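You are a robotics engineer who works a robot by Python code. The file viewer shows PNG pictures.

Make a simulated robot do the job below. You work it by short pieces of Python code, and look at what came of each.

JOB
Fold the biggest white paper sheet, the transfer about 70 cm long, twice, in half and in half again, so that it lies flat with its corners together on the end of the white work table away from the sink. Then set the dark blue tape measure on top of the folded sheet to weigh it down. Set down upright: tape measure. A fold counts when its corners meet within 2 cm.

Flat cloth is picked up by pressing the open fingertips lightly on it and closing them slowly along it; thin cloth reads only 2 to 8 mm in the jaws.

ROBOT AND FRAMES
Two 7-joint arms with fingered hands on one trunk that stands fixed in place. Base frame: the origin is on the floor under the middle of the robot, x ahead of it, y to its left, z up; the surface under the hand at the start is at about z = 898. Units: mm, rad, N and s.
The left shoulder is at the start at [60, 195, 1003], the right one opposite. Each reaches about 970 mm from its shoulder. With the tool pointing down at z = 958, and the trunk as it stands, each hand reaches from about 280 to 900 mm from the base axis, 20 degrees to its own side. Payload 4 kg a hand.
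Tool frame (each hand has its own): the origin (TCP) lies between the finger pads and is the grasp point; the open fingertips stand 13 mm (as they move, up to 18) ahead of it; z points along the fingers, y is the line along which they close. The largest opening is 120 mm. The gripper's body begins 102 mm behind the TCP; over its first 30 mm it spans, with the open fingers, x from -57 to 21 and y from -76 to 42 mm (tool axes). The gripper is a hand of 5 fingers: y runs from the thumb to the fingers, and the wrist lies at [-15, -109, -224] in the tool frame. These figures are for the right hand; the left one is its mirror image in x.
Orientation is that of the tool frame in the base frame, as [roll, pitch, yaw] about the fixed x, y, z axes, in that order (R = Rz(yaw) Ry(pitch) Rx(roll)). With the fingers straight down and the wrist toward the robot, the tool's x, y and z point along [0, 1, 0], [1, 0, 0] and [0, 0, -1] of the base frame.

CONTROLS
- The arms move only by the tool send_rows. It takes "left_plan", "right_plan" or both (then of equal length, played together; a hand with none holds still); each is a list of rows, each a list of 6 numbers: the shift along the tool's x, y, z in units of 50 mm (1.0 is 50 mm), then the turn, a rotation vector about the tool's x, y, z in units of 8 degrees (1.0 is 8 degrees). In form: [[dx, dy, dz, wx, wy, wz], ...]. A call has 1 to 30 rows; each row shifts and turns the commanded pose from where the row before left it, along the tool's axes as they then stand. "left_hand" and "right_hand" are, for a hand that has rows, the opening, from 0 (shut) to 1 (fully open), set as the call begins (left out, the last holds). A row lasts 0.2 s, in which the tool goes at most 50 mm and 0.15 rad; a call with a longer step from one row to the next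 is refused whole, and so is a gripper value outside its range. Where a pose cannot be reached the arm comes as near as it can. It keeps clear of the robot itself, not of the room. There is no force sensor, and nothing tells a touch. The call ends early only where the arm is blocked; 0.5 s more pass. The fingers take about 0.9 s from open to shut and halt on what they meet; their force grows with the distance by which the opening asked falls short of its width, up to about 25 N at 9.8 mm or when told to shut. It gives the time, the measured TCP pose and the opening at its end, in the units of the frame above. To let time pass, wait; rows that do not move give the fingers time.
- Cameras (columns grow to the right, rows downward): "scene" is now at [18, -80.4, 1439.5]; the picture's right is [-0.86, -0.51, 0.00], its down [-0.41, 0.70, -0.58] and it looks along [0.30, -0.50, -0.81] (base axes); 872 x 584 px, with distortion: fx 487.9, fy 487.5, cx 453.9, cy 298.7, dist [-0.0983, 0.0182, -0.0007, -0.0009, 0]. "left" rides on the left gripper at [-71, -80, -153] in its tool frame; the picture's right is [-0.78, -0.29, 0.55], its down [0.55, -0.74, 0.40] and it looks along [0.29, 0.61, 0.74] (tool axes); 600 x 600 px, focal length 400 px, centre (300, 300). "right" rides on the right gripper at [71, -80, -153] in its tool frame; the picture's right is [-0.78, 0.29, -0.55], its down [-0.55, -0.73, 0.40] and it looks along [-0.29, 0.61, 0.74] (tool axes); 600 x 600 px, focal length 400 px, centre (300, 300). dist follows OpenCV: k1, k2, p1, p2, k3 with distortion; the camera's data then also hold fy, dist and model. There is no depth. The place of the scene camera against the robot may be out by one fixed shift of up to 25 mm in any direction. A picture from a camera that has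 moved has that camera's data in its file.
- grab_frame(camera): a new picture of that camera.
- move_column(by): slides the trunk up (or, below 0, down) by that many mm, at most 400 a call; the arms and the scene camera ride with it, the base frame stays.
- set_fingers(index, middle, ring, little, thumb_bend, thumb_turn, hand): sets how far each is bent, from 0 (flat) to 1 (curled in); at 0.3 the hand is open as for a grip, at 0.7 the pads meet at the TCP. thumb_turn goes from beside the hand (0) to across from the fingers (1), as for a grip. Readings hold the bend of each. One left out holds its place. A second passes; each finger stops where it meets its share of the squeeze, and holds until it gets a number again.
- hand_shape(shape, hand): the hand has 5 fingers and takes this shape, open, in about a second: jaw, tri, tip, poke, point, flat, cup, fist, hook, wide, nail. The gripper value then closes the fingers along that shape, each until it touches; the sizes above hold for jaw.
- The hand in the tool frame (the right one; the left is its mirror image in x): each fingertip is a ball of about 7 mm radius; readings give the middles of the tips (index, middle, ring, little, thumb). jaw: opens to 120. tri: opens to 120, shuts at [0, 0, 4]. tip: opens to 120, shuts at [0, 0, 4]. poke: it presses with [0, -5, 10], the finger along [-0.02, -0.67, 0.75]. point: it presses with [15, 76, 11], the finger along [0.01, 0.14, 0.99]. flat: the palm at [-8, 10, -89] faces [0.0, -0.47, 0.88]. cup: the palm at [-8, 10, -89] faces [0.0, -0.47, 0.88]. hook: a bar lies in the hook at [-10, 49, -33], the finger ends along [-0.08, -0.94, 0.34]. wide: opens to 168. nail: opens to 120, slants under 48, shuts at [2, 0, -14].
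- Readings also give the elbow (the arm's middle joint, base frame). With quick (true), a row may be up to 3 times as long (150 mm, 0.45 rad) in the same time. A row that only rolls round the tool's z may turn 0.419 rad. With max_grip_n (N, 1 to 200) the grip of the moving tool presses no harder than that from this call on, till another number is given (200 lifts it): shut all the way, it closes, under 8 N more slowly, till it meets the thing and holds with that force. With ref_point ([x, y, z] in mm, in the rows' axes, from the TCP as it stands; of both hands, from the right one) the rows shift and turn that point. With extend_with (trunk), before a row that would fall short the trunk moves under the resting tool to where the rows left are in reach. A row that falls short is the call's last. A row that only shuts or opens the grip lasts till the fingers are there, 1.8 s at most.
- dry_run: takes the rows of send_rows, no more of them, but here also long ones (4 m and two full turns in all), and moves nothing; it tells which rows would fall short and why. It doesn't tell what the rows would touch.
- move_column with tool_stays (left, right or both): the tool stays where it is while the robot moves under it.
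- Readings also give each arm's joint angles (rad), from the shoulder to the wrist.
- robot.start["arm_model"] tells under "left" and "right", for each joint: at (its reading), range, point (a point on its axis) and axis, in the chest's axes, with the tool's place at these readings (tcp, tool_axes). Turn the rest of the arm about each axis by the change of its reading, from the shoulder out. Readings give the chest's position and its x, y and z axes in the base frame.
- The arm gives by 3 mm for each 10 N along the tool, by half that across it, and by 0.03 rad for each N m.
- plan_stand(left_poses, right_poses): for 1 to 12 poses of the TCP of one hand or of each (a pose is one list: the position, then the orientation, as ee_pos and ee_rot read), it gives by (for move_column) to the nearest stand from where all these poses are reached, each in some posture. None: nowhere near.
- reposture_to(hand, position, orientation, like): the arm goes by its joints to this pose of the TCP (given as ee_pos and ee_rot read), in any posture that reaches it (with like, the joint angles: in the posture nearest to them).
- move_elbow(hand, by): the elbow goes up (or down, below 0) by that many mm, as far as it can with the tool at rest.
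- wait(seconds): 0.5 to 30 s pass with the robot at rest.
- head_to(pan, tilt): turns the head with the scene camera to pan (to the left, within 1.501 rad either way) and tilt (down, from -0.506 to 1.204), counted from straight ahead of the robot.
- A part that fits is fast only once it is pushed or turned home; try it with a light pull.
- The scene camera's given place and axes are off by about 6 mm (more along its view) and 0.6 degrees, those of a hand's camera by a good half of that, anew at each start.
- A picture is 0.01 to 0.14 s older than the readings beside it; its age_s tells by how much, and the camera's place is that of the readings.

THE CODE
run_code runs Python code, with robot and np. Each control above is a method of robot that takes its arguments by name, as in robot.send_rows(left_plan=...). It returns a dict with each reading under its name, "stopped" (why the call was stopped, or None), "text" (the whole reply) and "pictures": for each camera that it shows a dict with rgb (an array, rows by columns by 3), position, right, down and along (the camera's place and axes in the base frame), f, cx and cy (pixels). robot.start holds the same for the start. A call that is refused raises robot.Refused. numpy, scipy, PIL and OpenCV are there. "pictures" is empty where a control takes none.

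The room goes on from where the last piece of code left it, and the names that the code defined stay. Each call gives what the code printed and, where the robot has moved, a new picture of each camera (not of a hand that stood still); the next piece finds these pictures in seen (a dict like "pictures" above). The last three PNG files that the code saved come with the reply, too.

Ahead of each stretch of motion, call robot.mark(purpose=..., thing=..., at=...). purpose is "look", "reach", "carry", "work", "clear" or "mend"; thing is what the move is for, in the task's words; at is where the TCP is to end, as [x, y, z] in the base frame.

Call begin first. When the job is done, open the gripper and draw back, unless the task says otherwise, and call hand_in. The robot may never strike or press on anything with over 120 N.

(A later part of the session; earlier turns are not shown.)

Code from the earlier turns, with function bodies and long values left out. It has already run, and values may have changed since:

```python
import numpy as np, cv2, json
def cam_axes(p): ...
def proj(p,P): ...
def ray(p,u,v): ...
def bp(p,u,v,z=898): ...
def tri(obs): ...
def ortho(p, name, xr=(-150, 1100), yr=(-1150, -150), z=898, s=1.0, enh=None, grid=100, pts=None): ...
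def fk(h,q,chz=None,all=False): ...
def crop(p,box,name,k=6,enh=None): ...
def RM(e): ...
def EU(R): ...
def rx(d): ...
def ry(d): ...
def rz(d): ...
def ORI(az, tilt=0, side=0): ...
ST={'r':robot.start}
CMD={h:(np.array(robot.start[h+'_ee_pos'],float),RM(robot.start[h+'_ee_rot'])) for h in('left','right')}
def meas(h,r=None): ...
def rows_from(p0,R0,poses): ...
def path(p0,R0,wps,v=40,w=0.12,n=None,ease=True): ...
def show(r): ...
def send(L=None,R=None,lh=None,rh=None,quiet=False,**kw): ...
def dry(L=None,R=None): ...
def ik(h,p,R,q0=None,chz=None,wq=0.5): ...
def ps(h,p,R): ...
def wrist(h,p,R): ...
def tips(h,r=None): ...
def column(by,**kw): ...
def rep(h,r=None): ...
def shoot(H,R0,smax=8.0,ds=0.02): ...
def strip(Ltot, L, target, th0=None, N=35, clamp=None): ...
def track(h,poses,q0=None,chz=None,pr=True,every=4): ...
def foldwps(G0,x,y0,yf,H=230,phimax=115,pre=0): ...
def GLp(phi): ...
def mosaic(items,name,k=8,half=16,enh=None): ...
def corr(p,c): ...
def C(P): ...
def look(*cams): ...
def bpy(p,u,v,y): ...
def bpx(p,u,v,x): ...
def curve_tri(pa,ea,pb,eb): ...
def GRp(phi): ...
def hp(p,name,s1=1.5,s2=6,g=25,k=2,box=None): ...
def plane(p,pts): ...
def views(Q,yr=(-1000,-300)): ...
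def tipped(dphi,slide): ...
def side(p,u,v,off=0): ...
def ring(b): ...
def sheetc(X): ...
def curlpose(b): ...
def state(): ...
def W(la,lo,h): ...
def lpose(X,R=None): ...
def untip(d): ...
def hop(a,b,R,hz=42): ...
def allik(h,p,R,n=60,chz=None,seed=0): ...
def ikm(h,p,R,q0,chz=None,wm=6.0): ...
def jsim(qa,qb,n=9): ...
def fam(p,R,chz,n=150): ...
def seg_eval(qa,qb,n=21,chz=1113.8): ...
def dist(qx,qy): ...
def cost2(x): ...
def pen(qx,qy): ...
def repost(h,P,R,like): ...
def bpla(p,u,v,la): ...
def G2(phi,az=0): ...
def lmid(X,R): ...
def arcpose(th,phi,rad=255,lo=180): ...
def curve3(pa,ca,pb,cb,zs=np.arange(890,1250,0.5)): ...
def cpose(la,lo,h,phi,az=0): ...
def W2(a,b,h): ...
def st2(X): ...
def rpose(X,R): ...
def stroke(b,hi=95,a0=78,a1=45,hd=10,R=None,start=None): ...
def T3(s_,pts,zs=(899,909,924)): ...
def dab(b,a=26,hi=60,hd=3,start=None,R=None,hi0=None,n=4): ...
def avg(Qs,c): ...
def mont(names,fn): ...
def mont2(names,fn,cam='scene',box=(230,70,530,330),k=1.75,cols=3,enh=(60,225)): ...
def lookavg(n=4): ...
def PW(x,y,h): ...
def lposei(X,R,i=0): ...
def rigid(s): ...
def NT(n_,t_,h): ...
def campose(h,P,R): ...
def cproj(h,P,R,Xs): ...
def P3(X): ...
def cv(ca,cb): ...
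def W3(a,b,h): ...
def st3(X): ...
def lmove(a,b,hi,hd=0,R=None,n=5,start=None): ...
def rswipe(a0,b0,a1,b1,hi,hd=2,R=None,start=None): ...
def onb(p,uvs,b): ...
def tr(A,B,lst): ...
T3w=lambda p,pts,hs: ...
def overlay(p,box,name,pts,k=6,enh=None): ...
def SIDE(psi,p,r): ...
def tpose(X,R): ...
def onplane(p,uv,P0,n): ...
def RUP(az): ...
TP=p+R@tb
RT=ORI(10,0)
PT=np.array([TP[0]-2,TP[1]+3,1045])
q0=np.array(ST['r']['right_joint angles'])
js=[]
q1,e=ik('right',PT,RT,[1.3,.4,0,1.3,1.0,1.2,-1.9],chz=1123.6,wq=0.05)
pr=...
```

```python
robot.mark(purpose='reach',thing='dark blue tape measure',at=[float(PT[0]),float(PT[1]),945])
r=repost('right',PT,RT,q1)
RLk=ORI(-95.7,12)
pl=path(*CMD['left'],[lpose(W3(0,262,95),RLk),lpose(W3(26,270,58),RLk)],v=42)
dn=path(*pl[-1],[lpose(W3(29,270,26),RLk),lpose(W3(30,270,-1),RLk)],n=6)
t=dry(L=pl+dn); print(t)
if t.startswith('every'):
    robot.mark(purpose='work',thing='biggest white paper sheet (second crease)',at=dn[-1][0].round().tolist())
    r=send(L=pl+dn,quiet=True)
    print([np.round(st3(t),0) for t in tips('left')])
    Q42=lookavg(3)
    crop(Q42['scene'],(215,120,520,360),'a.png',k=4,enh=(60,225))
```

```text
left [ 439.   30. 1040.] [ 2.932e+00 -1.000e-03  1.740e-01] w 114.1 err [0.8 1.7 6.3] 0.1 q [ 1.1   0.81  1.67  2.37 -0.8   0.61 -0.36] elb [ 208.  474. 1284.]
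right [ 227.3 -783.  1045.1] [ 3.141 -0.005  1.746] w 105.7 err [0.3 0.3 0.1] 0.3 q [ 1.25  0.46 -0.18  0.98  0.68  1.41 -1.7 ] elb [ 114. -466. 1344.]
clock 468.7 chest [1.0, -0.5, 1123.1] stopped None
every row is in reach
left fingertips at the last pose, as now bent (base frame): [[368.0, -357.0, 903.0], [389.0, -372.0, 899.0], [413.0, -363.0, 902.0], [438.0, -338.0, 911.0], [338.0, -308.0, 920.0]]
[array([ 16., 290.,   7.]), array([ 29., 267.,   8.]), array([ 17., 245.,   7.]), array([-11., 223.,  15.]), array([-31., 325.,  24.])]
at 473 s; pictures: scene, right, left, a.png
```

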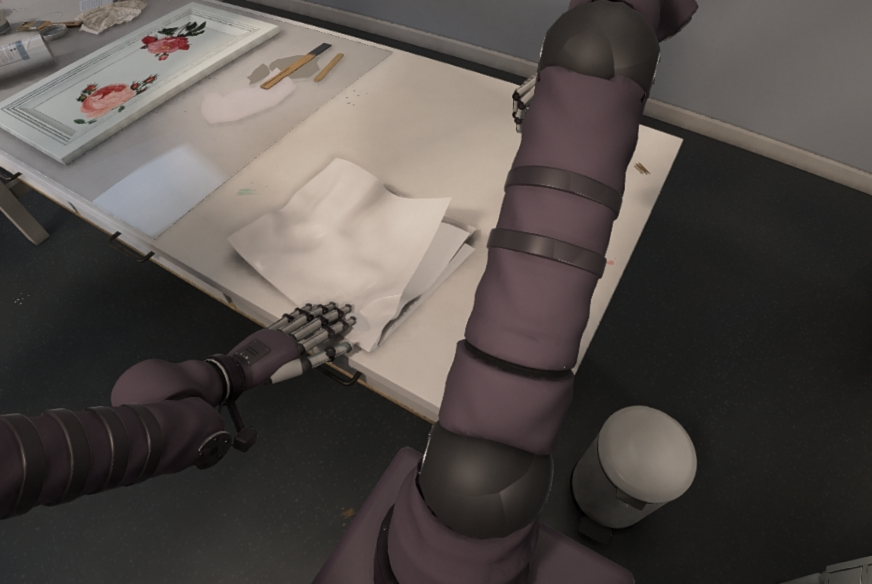

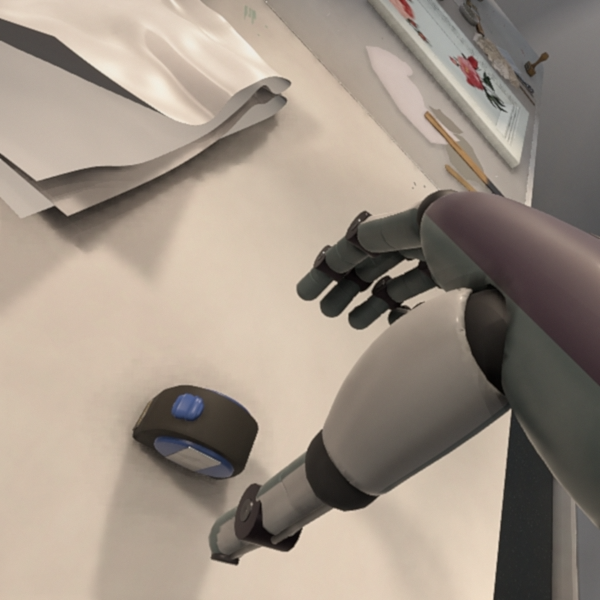

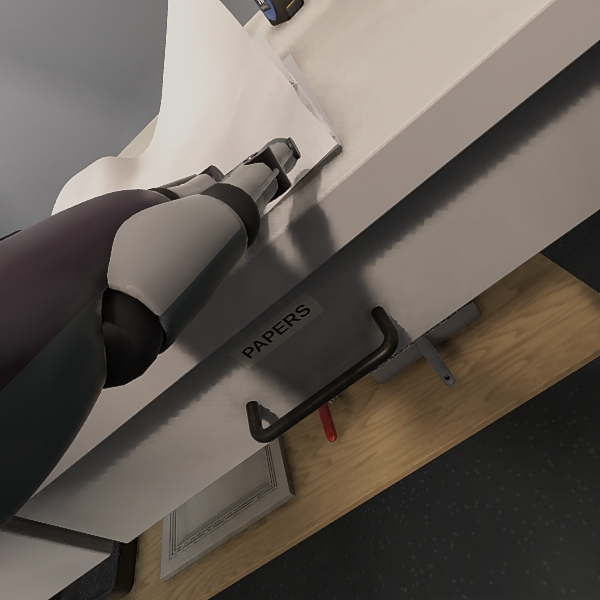

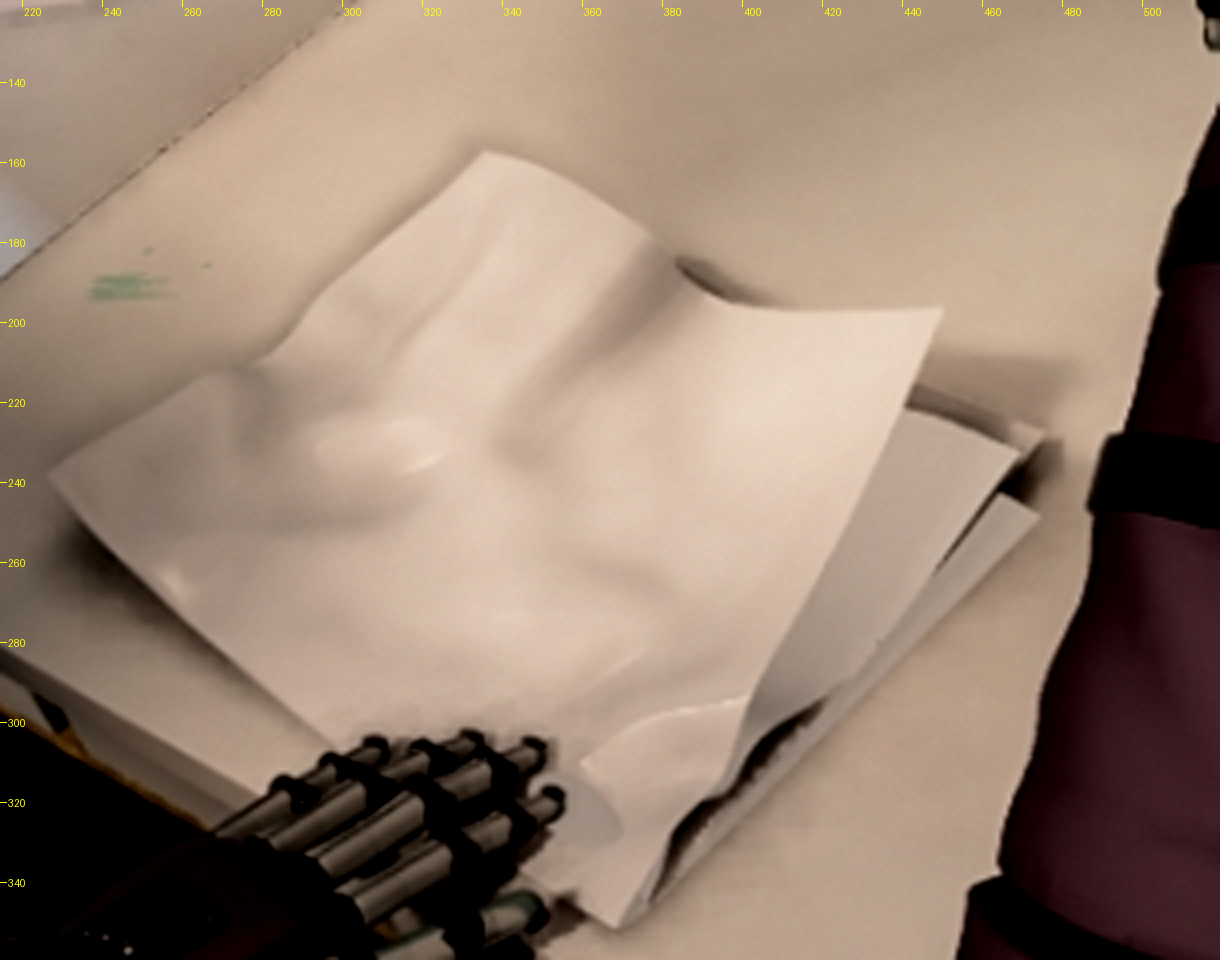

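```python
S=Q42['scene'];Rc=Q42['right'];Lc=Q42['left']
crop(Rc,(0,0,320,240),'a.png',k=4,enh=(40,240))
crop(Rc,(180,50,310,160),'b.png',k=9,enh=(30,240))
tr(S,Rc,[('T2c',(469,232.5),(37,182)),('T1c',(476,227),(67,216)),('B1c',(474.5,248),(22,218)),('B',(335.5,157),(290,83))])
```

```text
T2c [258.3 345.8  34.1] [[0.1, -0.0], [0.0, -0.1]]
T1c [283.9 343.3  25. ] [[-0.0, -0.1], [-0.2, 0.1]]
B1c [2.601e+02 3.572e+02 3.000e-01] [[-0.2, -0.2], [-0.7, 0.5]]
B [263.6  24.1  44.6] [[0.1, 0.0], [0.1, -0.1]]
at 473 s; pictures: a.png, b.png
```

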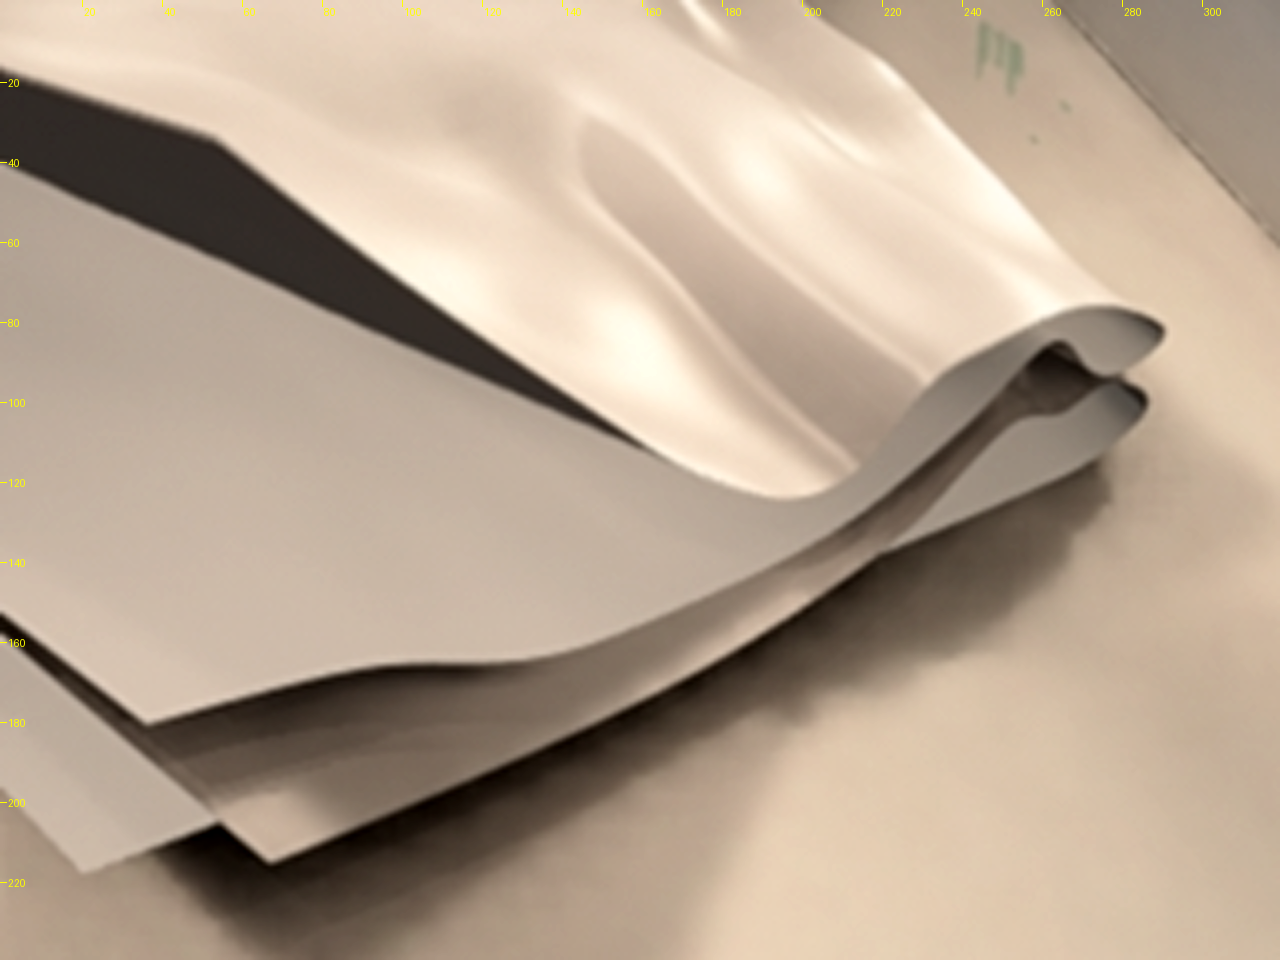

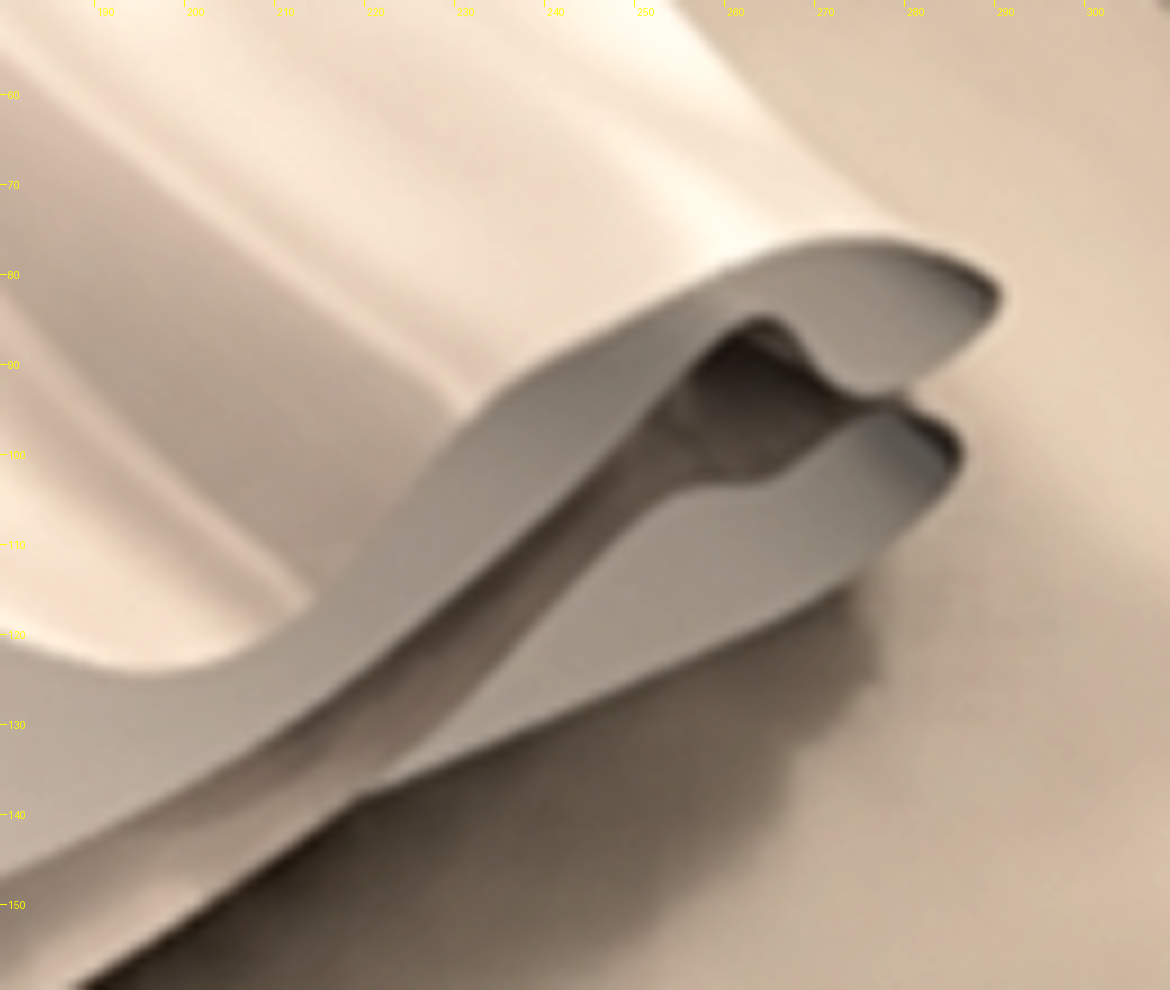

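```python
FR={'o':np.array([590.,-378.]),'az':-80.0}
RLk=ORI(-80,12); RLx=ORI(-99.5,0)
dr=path(*CMD['left'],[lpose(W3(30,270,0),RLk)],v=14,w=0.05)
up=path(*dr[-1],[lpose(W3(27,272,32),RLk),lpose(W3(-5,288,52),ORI(-90,6)),lpose(W3(-28,296,36),RLx),lpose(W3(-26,296,14),RLx)],v=24)
print(len(dr),len(up)); t=dry(L=dr+up); print(t)
if t.startswith('every'):
    robot.mark(purpose='mend',thing='biggest white paper sheet',at=dr[-1][0].round().tolist())
    r=send(L=dr+up,quiet=True)
    print([np.round(st3(t),0) for t in tips('left')])
    Q43=lookavg(3)
    crop(Q43['scene'],(235,120,540,360),'a.png',k=4,enh=(60,225))
```

```text
10 7
every row is in reach
left fingertips at the last pose, as now bent (base frame): [[274.0, -386.0, 920.0], [295.0, -402.0, 914.0], [320.0, -395.0, 919.0], [345.0, -375.0, 934.0], [248.0, -340.0, 947.0]]
[array([-45., 313.,  21.]), array([-27., 295.,  15.]), array([-29., 270.,  20.]), array([-45., 242.,  35.]), array([-96., 332.,  48.])]
at 479 s; pictures: scene, left, a.png
```

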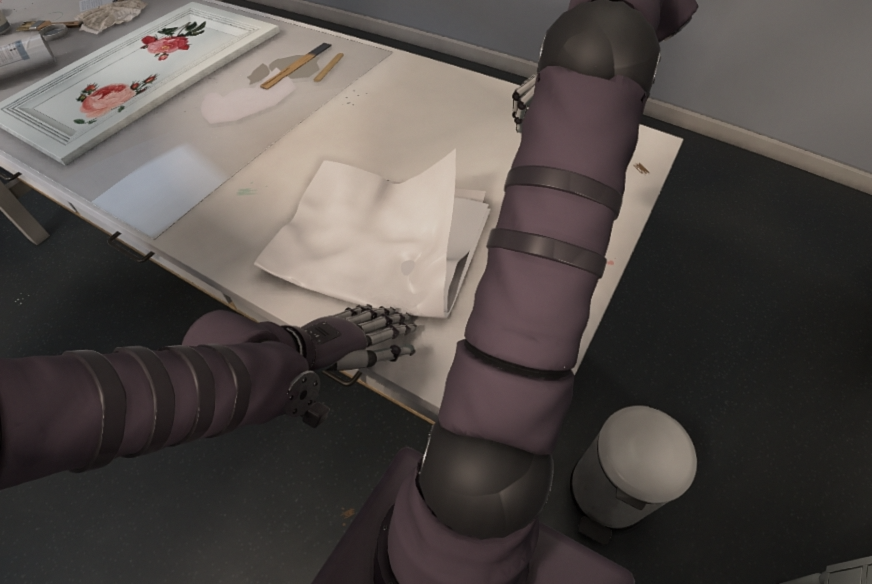

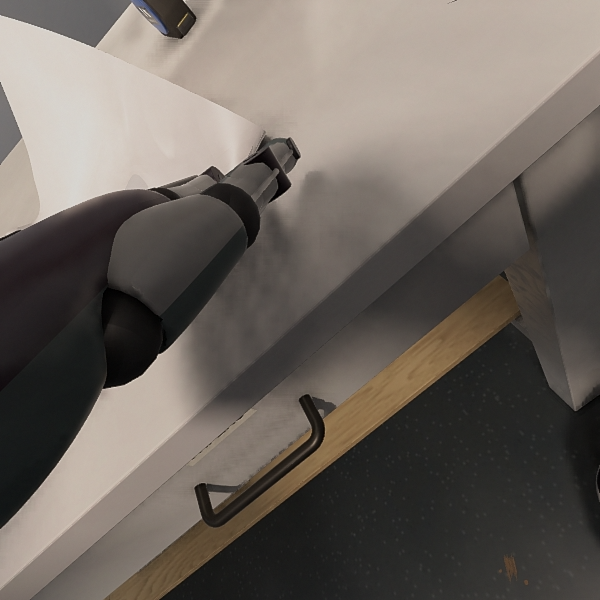

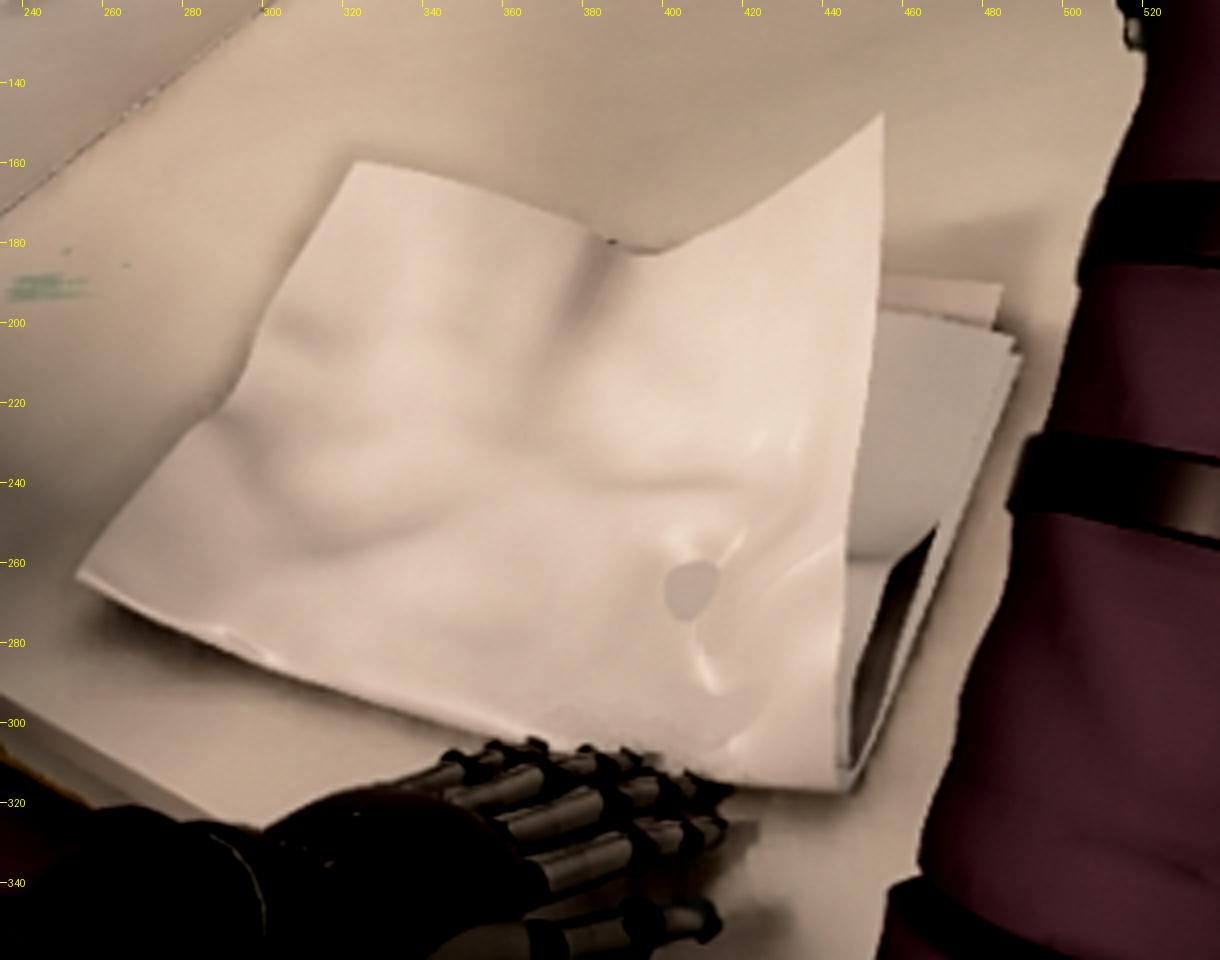

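```python
S=Q43['scene'];Rc=Q43['right'];Lc=Q43['left']
crop(Rc,(0,0,400,330),'a.png',k=3,enh=(40,240))
crop(S,(420,180,500,325),'b.png',k=8,enh=(20,225))
T3w(S,[('F',(446,317.5)),('c',(370,304)),('c2',(320,292)),('K',(254,263))],(3,10,34))
```

```text
F [[1.0, 350.0, 3.0], [-3.0, 352.0, 10.0], [-18.0, 357.0, 34.0]]
c [[-17.0, 225.0, 3.0], [-21.0, 228.0, 10.0], [-35.0, 238.0, 34.0]]
c2 [[-24.0, 136.0, 3.0], [-28.0, 140.0, 10.0], [-42.0, 154.0, 34.0]]
K [[-9.0, -5.0, 3.0], [-13.0, 0.0, 10.0], [-28.0, 19.0, 34.0]]
at 479 s; pictures: a.png, b.png
```

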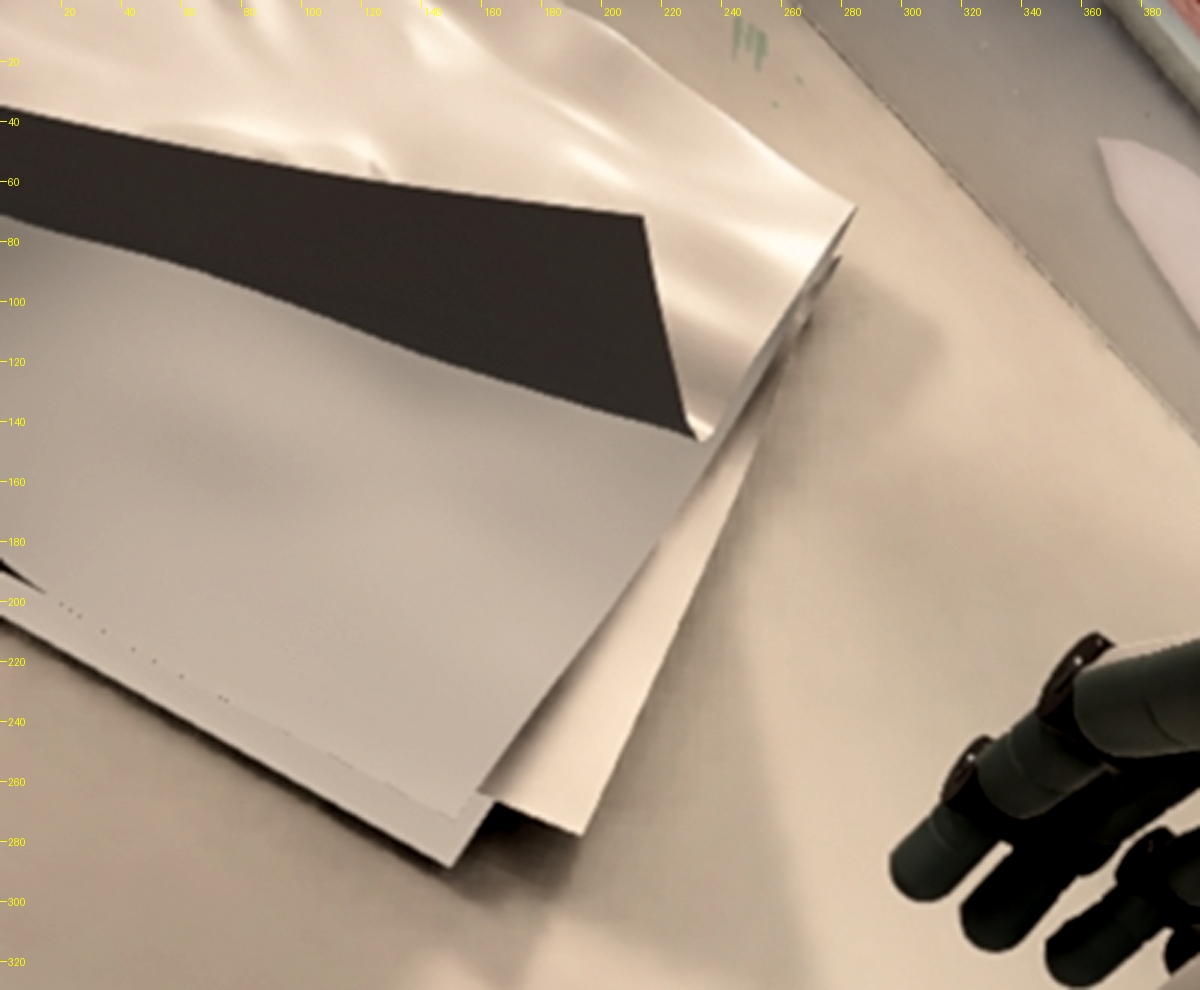

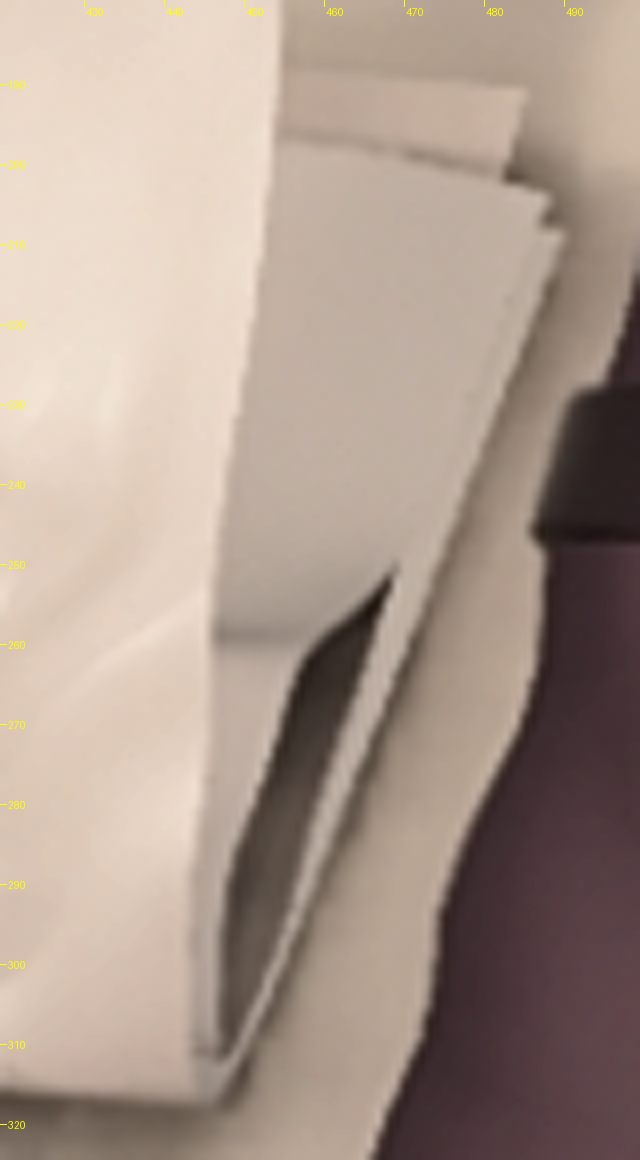

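```python
tr(S,Rc,[('B2c',(455,148),(214,72)),('T2c',(488.3,203.5),(151.5,272.5)),('T1c',(485.3,190.7),(194,278)),('B1c',(490,208),(150,289)),('B',(323,160),(285,68)),('valley',(398,183),(234,147)),('T2land',(469,250),(15,198))])
onb(S,[(447,312),(447,297),(449,286),(453,274),(457,262),(463,256),(469,250)],342)
onb(S,[(443.5,314),(443.5,295),(445,275),(446,255)],335)
crop(Lc,(0,0,320,240),'a.png',k=4,enh=(100,240))
```

```text
B2c [222.  283.6 154.9] [[-0.1, -0.2], [-0.5, 0.3]]
T2c [253.6 338.5  22.6] [[-0.3, -0.3], [-0.8, 0.6]]
T1c [281.9 323.4  25.5] [[-0.2, -0.3], [-0.7, 0.6]]
B1c [259.4 341.4   6.4] [[-0.1, -0.1], [-0.2, 0.2]]
B [237.5   4.8  43.9] [[-0.0, -0.2], [-0.2, 0.2]]
valley [245.4 160.   24.1] [[0.0, -0.0], [-0.0, 0.1]]
T2land [147.9 336.9   4.9] [[-0.6, -0.6], [-1.8, 1.2]]
at 479 s; pictures: a.png
```

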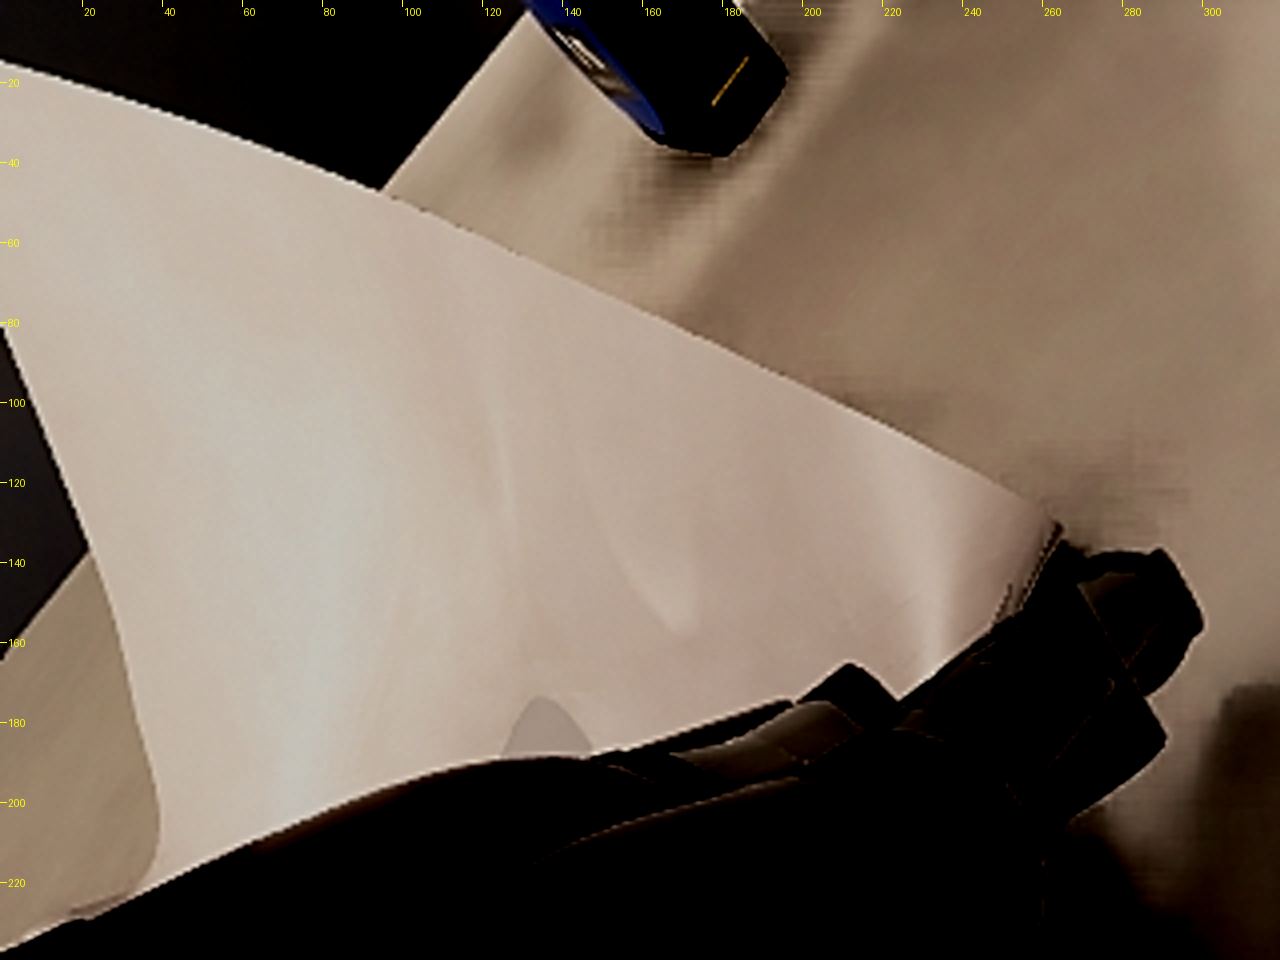

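```python
RRi=ORI(10,17)
pr=path(*CMD['right'],[rpose([240,-700,1035],ORI(10,10)),rpose([200,-575,975],RRi),rpose(W3(74,402,30),RRi),rpose(W3(74,378,19),RRi)],v=38)
pl=path(*CMD['left'],[lpose(W3(-19,298,11),RLx)],n=4)
t=dry(R=pr,L=pl+[pl[-1]]*(len(pr)-len(pl))); print(len(pr),t.split('\n')[0])
if t.startswith('every'):
    robot.mark(purpose='mend',thing='biggest white paper sheet (inner layer)',at=pr[-1][0].round().tolist())
    r=robot.hand_shape(shape='flat',hand='right'); ST['r']=r
    r=send(R=pr,L=pl,quiet=True)
    for h in ('left','right'): print([np.round(st3(t),0) for t in tips(h)])
    Q44=lookavg(3)
    crop(Q44['scene'],(235,120,540,360),'a.png',k=4,enh=(60,225))
    crop(Q44['right'],(240,60,520,280),'b.png',k=4,enh=(30,230))
```

```text
12 every row is in reach
[array([-40., 313.,  18.]), array([-22., 295.,  12.]), array([-24., 270.,  17.]), array([-40., 241.,  31.]), array([-91., 332.,  44.])]
[array([ 53., 392.,  21.]), array([ 76., 380.,  18.]), array([ 98., 390.,  19.]), array([120., 421.,  22.]), array([ 19., 440.,  35.])]
at 483 s; pictures: scene, right, left, a.png, b.png
```

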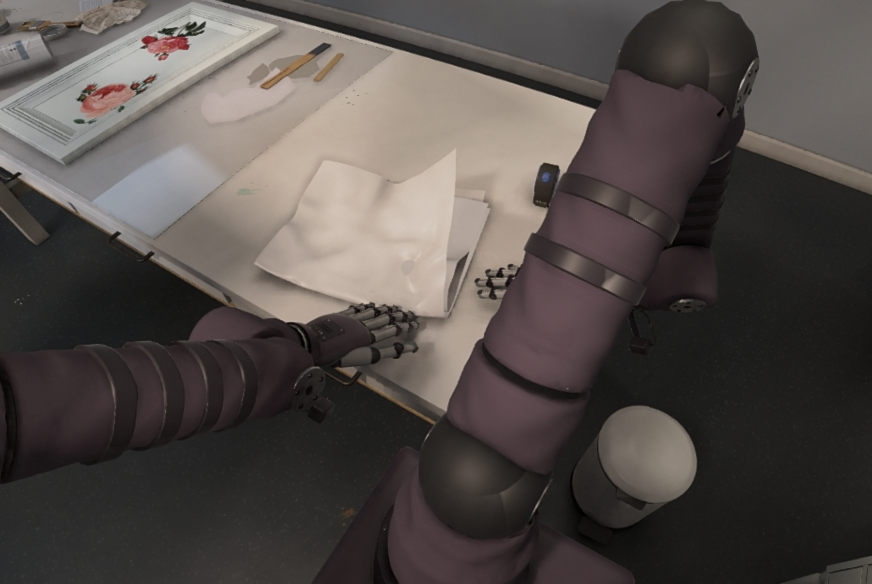

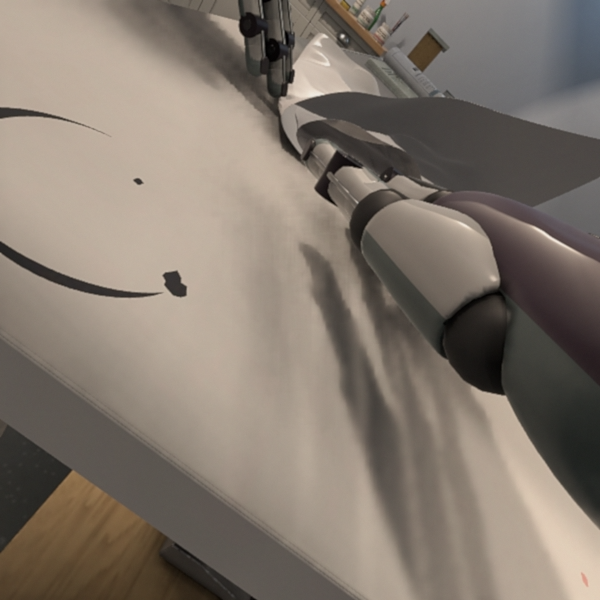

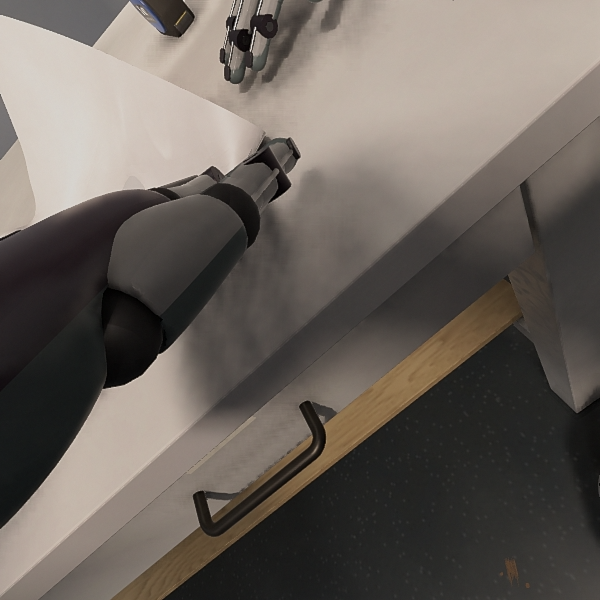

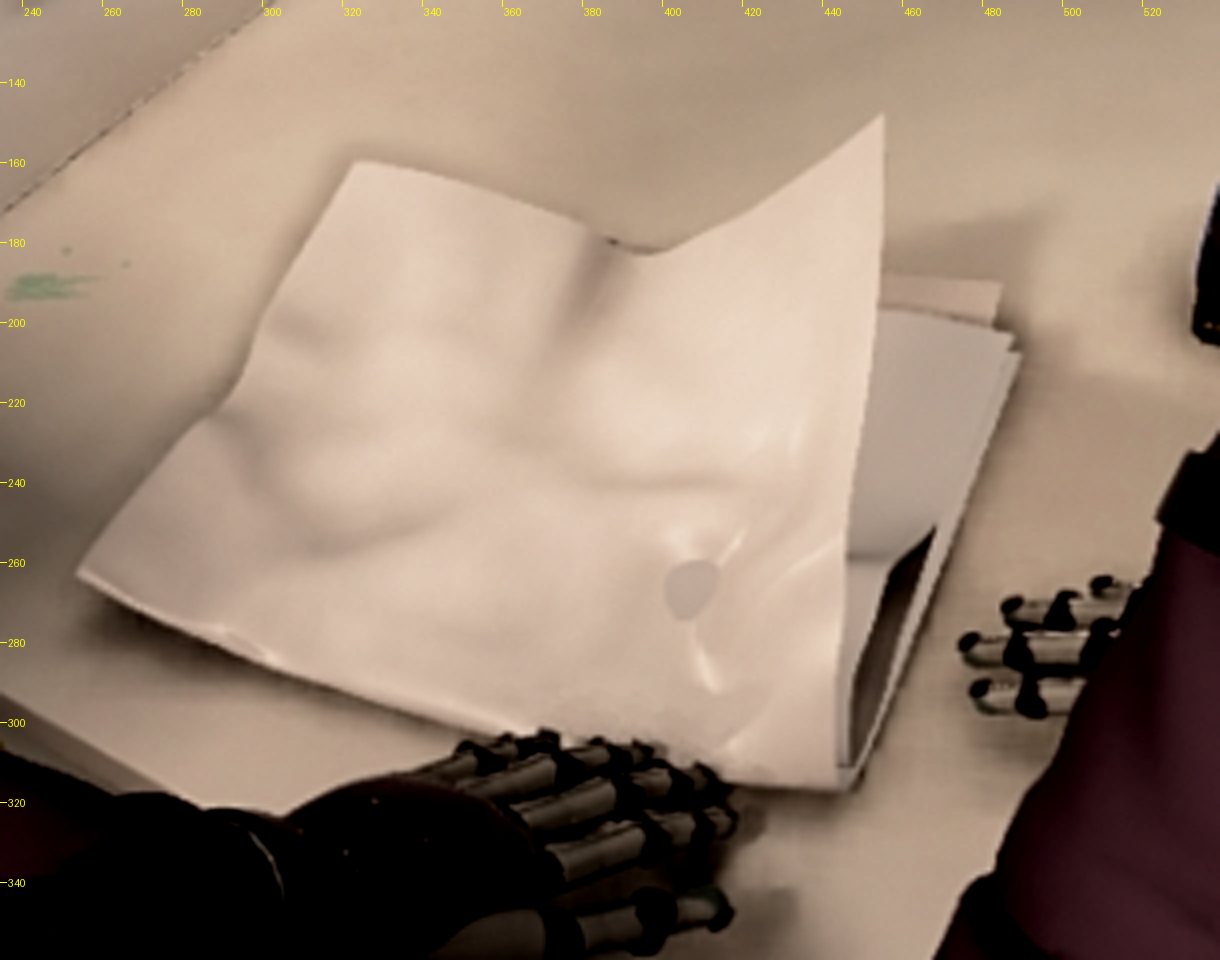

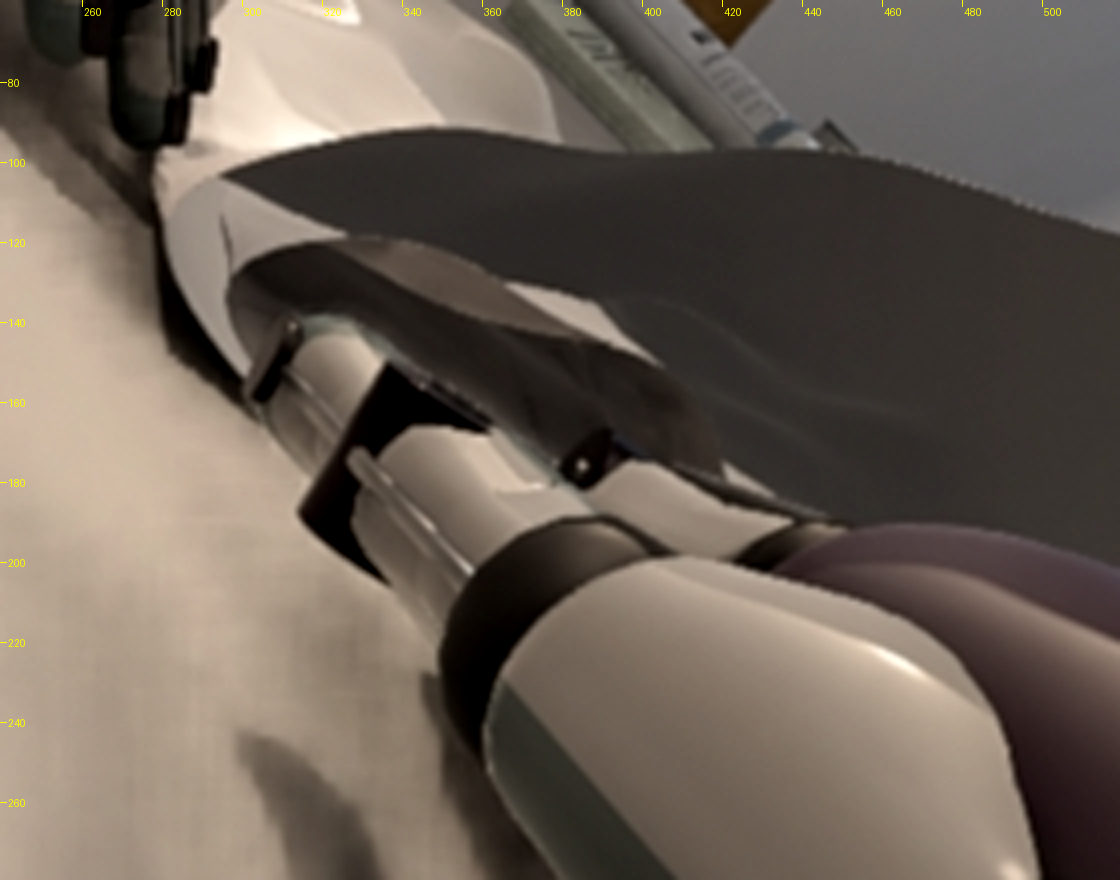

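```python
Rc=Q44['right']
pts=[(f'{a},{h}',W3(a,342,h)) for a in (0,25,50,75,100,125) for h in (0,15,30,45)]
overlay(Rc,(265,80,445,210),'a.png',pts,k=7,enh=(20,200))
print(onb(Rc,[(297,135),(305,123),(326,118),(350,124),(366,133),(385,143),(402,150),(420,175)],342))
print(onb(Rc,[(300,155),(287,135),(280,115),(293,104),(320,95),(350,91),(400,97),(450,97)],346))
```

```text
[[8.8, 7.8], [8.4, 17.0], [17.0, 27.9], [31.3, 34.9], [42.9, 37.4], [56.7, 40.6], [68.3, 44.5], [89.4, 40.6]]
[[18.0, 0.0], [3.5, 4.7], [-7.2, 11.6], [-4.6, 21.9], [5.4, 36.5], [18.2, 49.6], [43.7, 65.9], [66.4, 84.3]]
at 483 s; pictures: a.png
```

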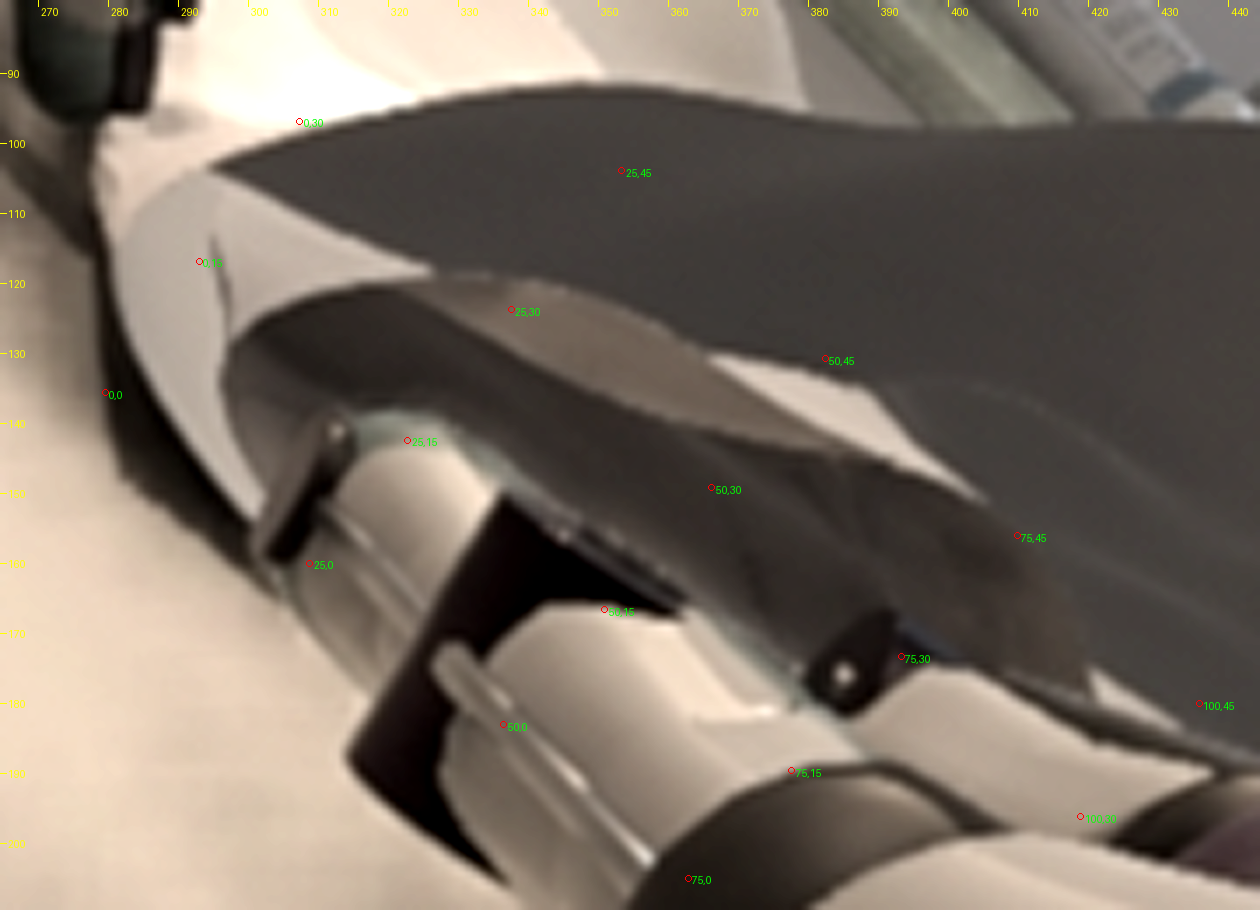

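```python
p1=path(*CMD['right'],[rpose(W3(68,340,19),RRi),rpose(W3(68,306,16),RRi)],n=5)
p2=path(*p1[-1],[rpose(W3(67,303,5),RRi)],n=3)
p3=path(*p2[-1],[rpose(W3(42,308,4),RRi)],n=7)
robot.mark(purpose='mend',thing='biggest white paper sheet (inner layer)',at=p3[-1][0].round().tolist())
r=send(R=p1+p2+p3,quiet=True)
print([np.round(st3(t),0) for t in tips('right')])
Q45=lookavg(3)
crop(Q45['scene'],(235,120,540,360),'a.png',k=4,enh=(60,225))
crop(Q45['right'],(240,60,520,280),'b.png',k=4,enh=(30,230))
```

```text
[array([ 21., 319.,   7.]), array([ 44., 307.,   6.]), array([ 65., 318.,   6.]), array([ 88., 349.,   8.]), array([-14., 367.,  21.])]
at 488 s; pictures: scene, right, a.png, b.png
```

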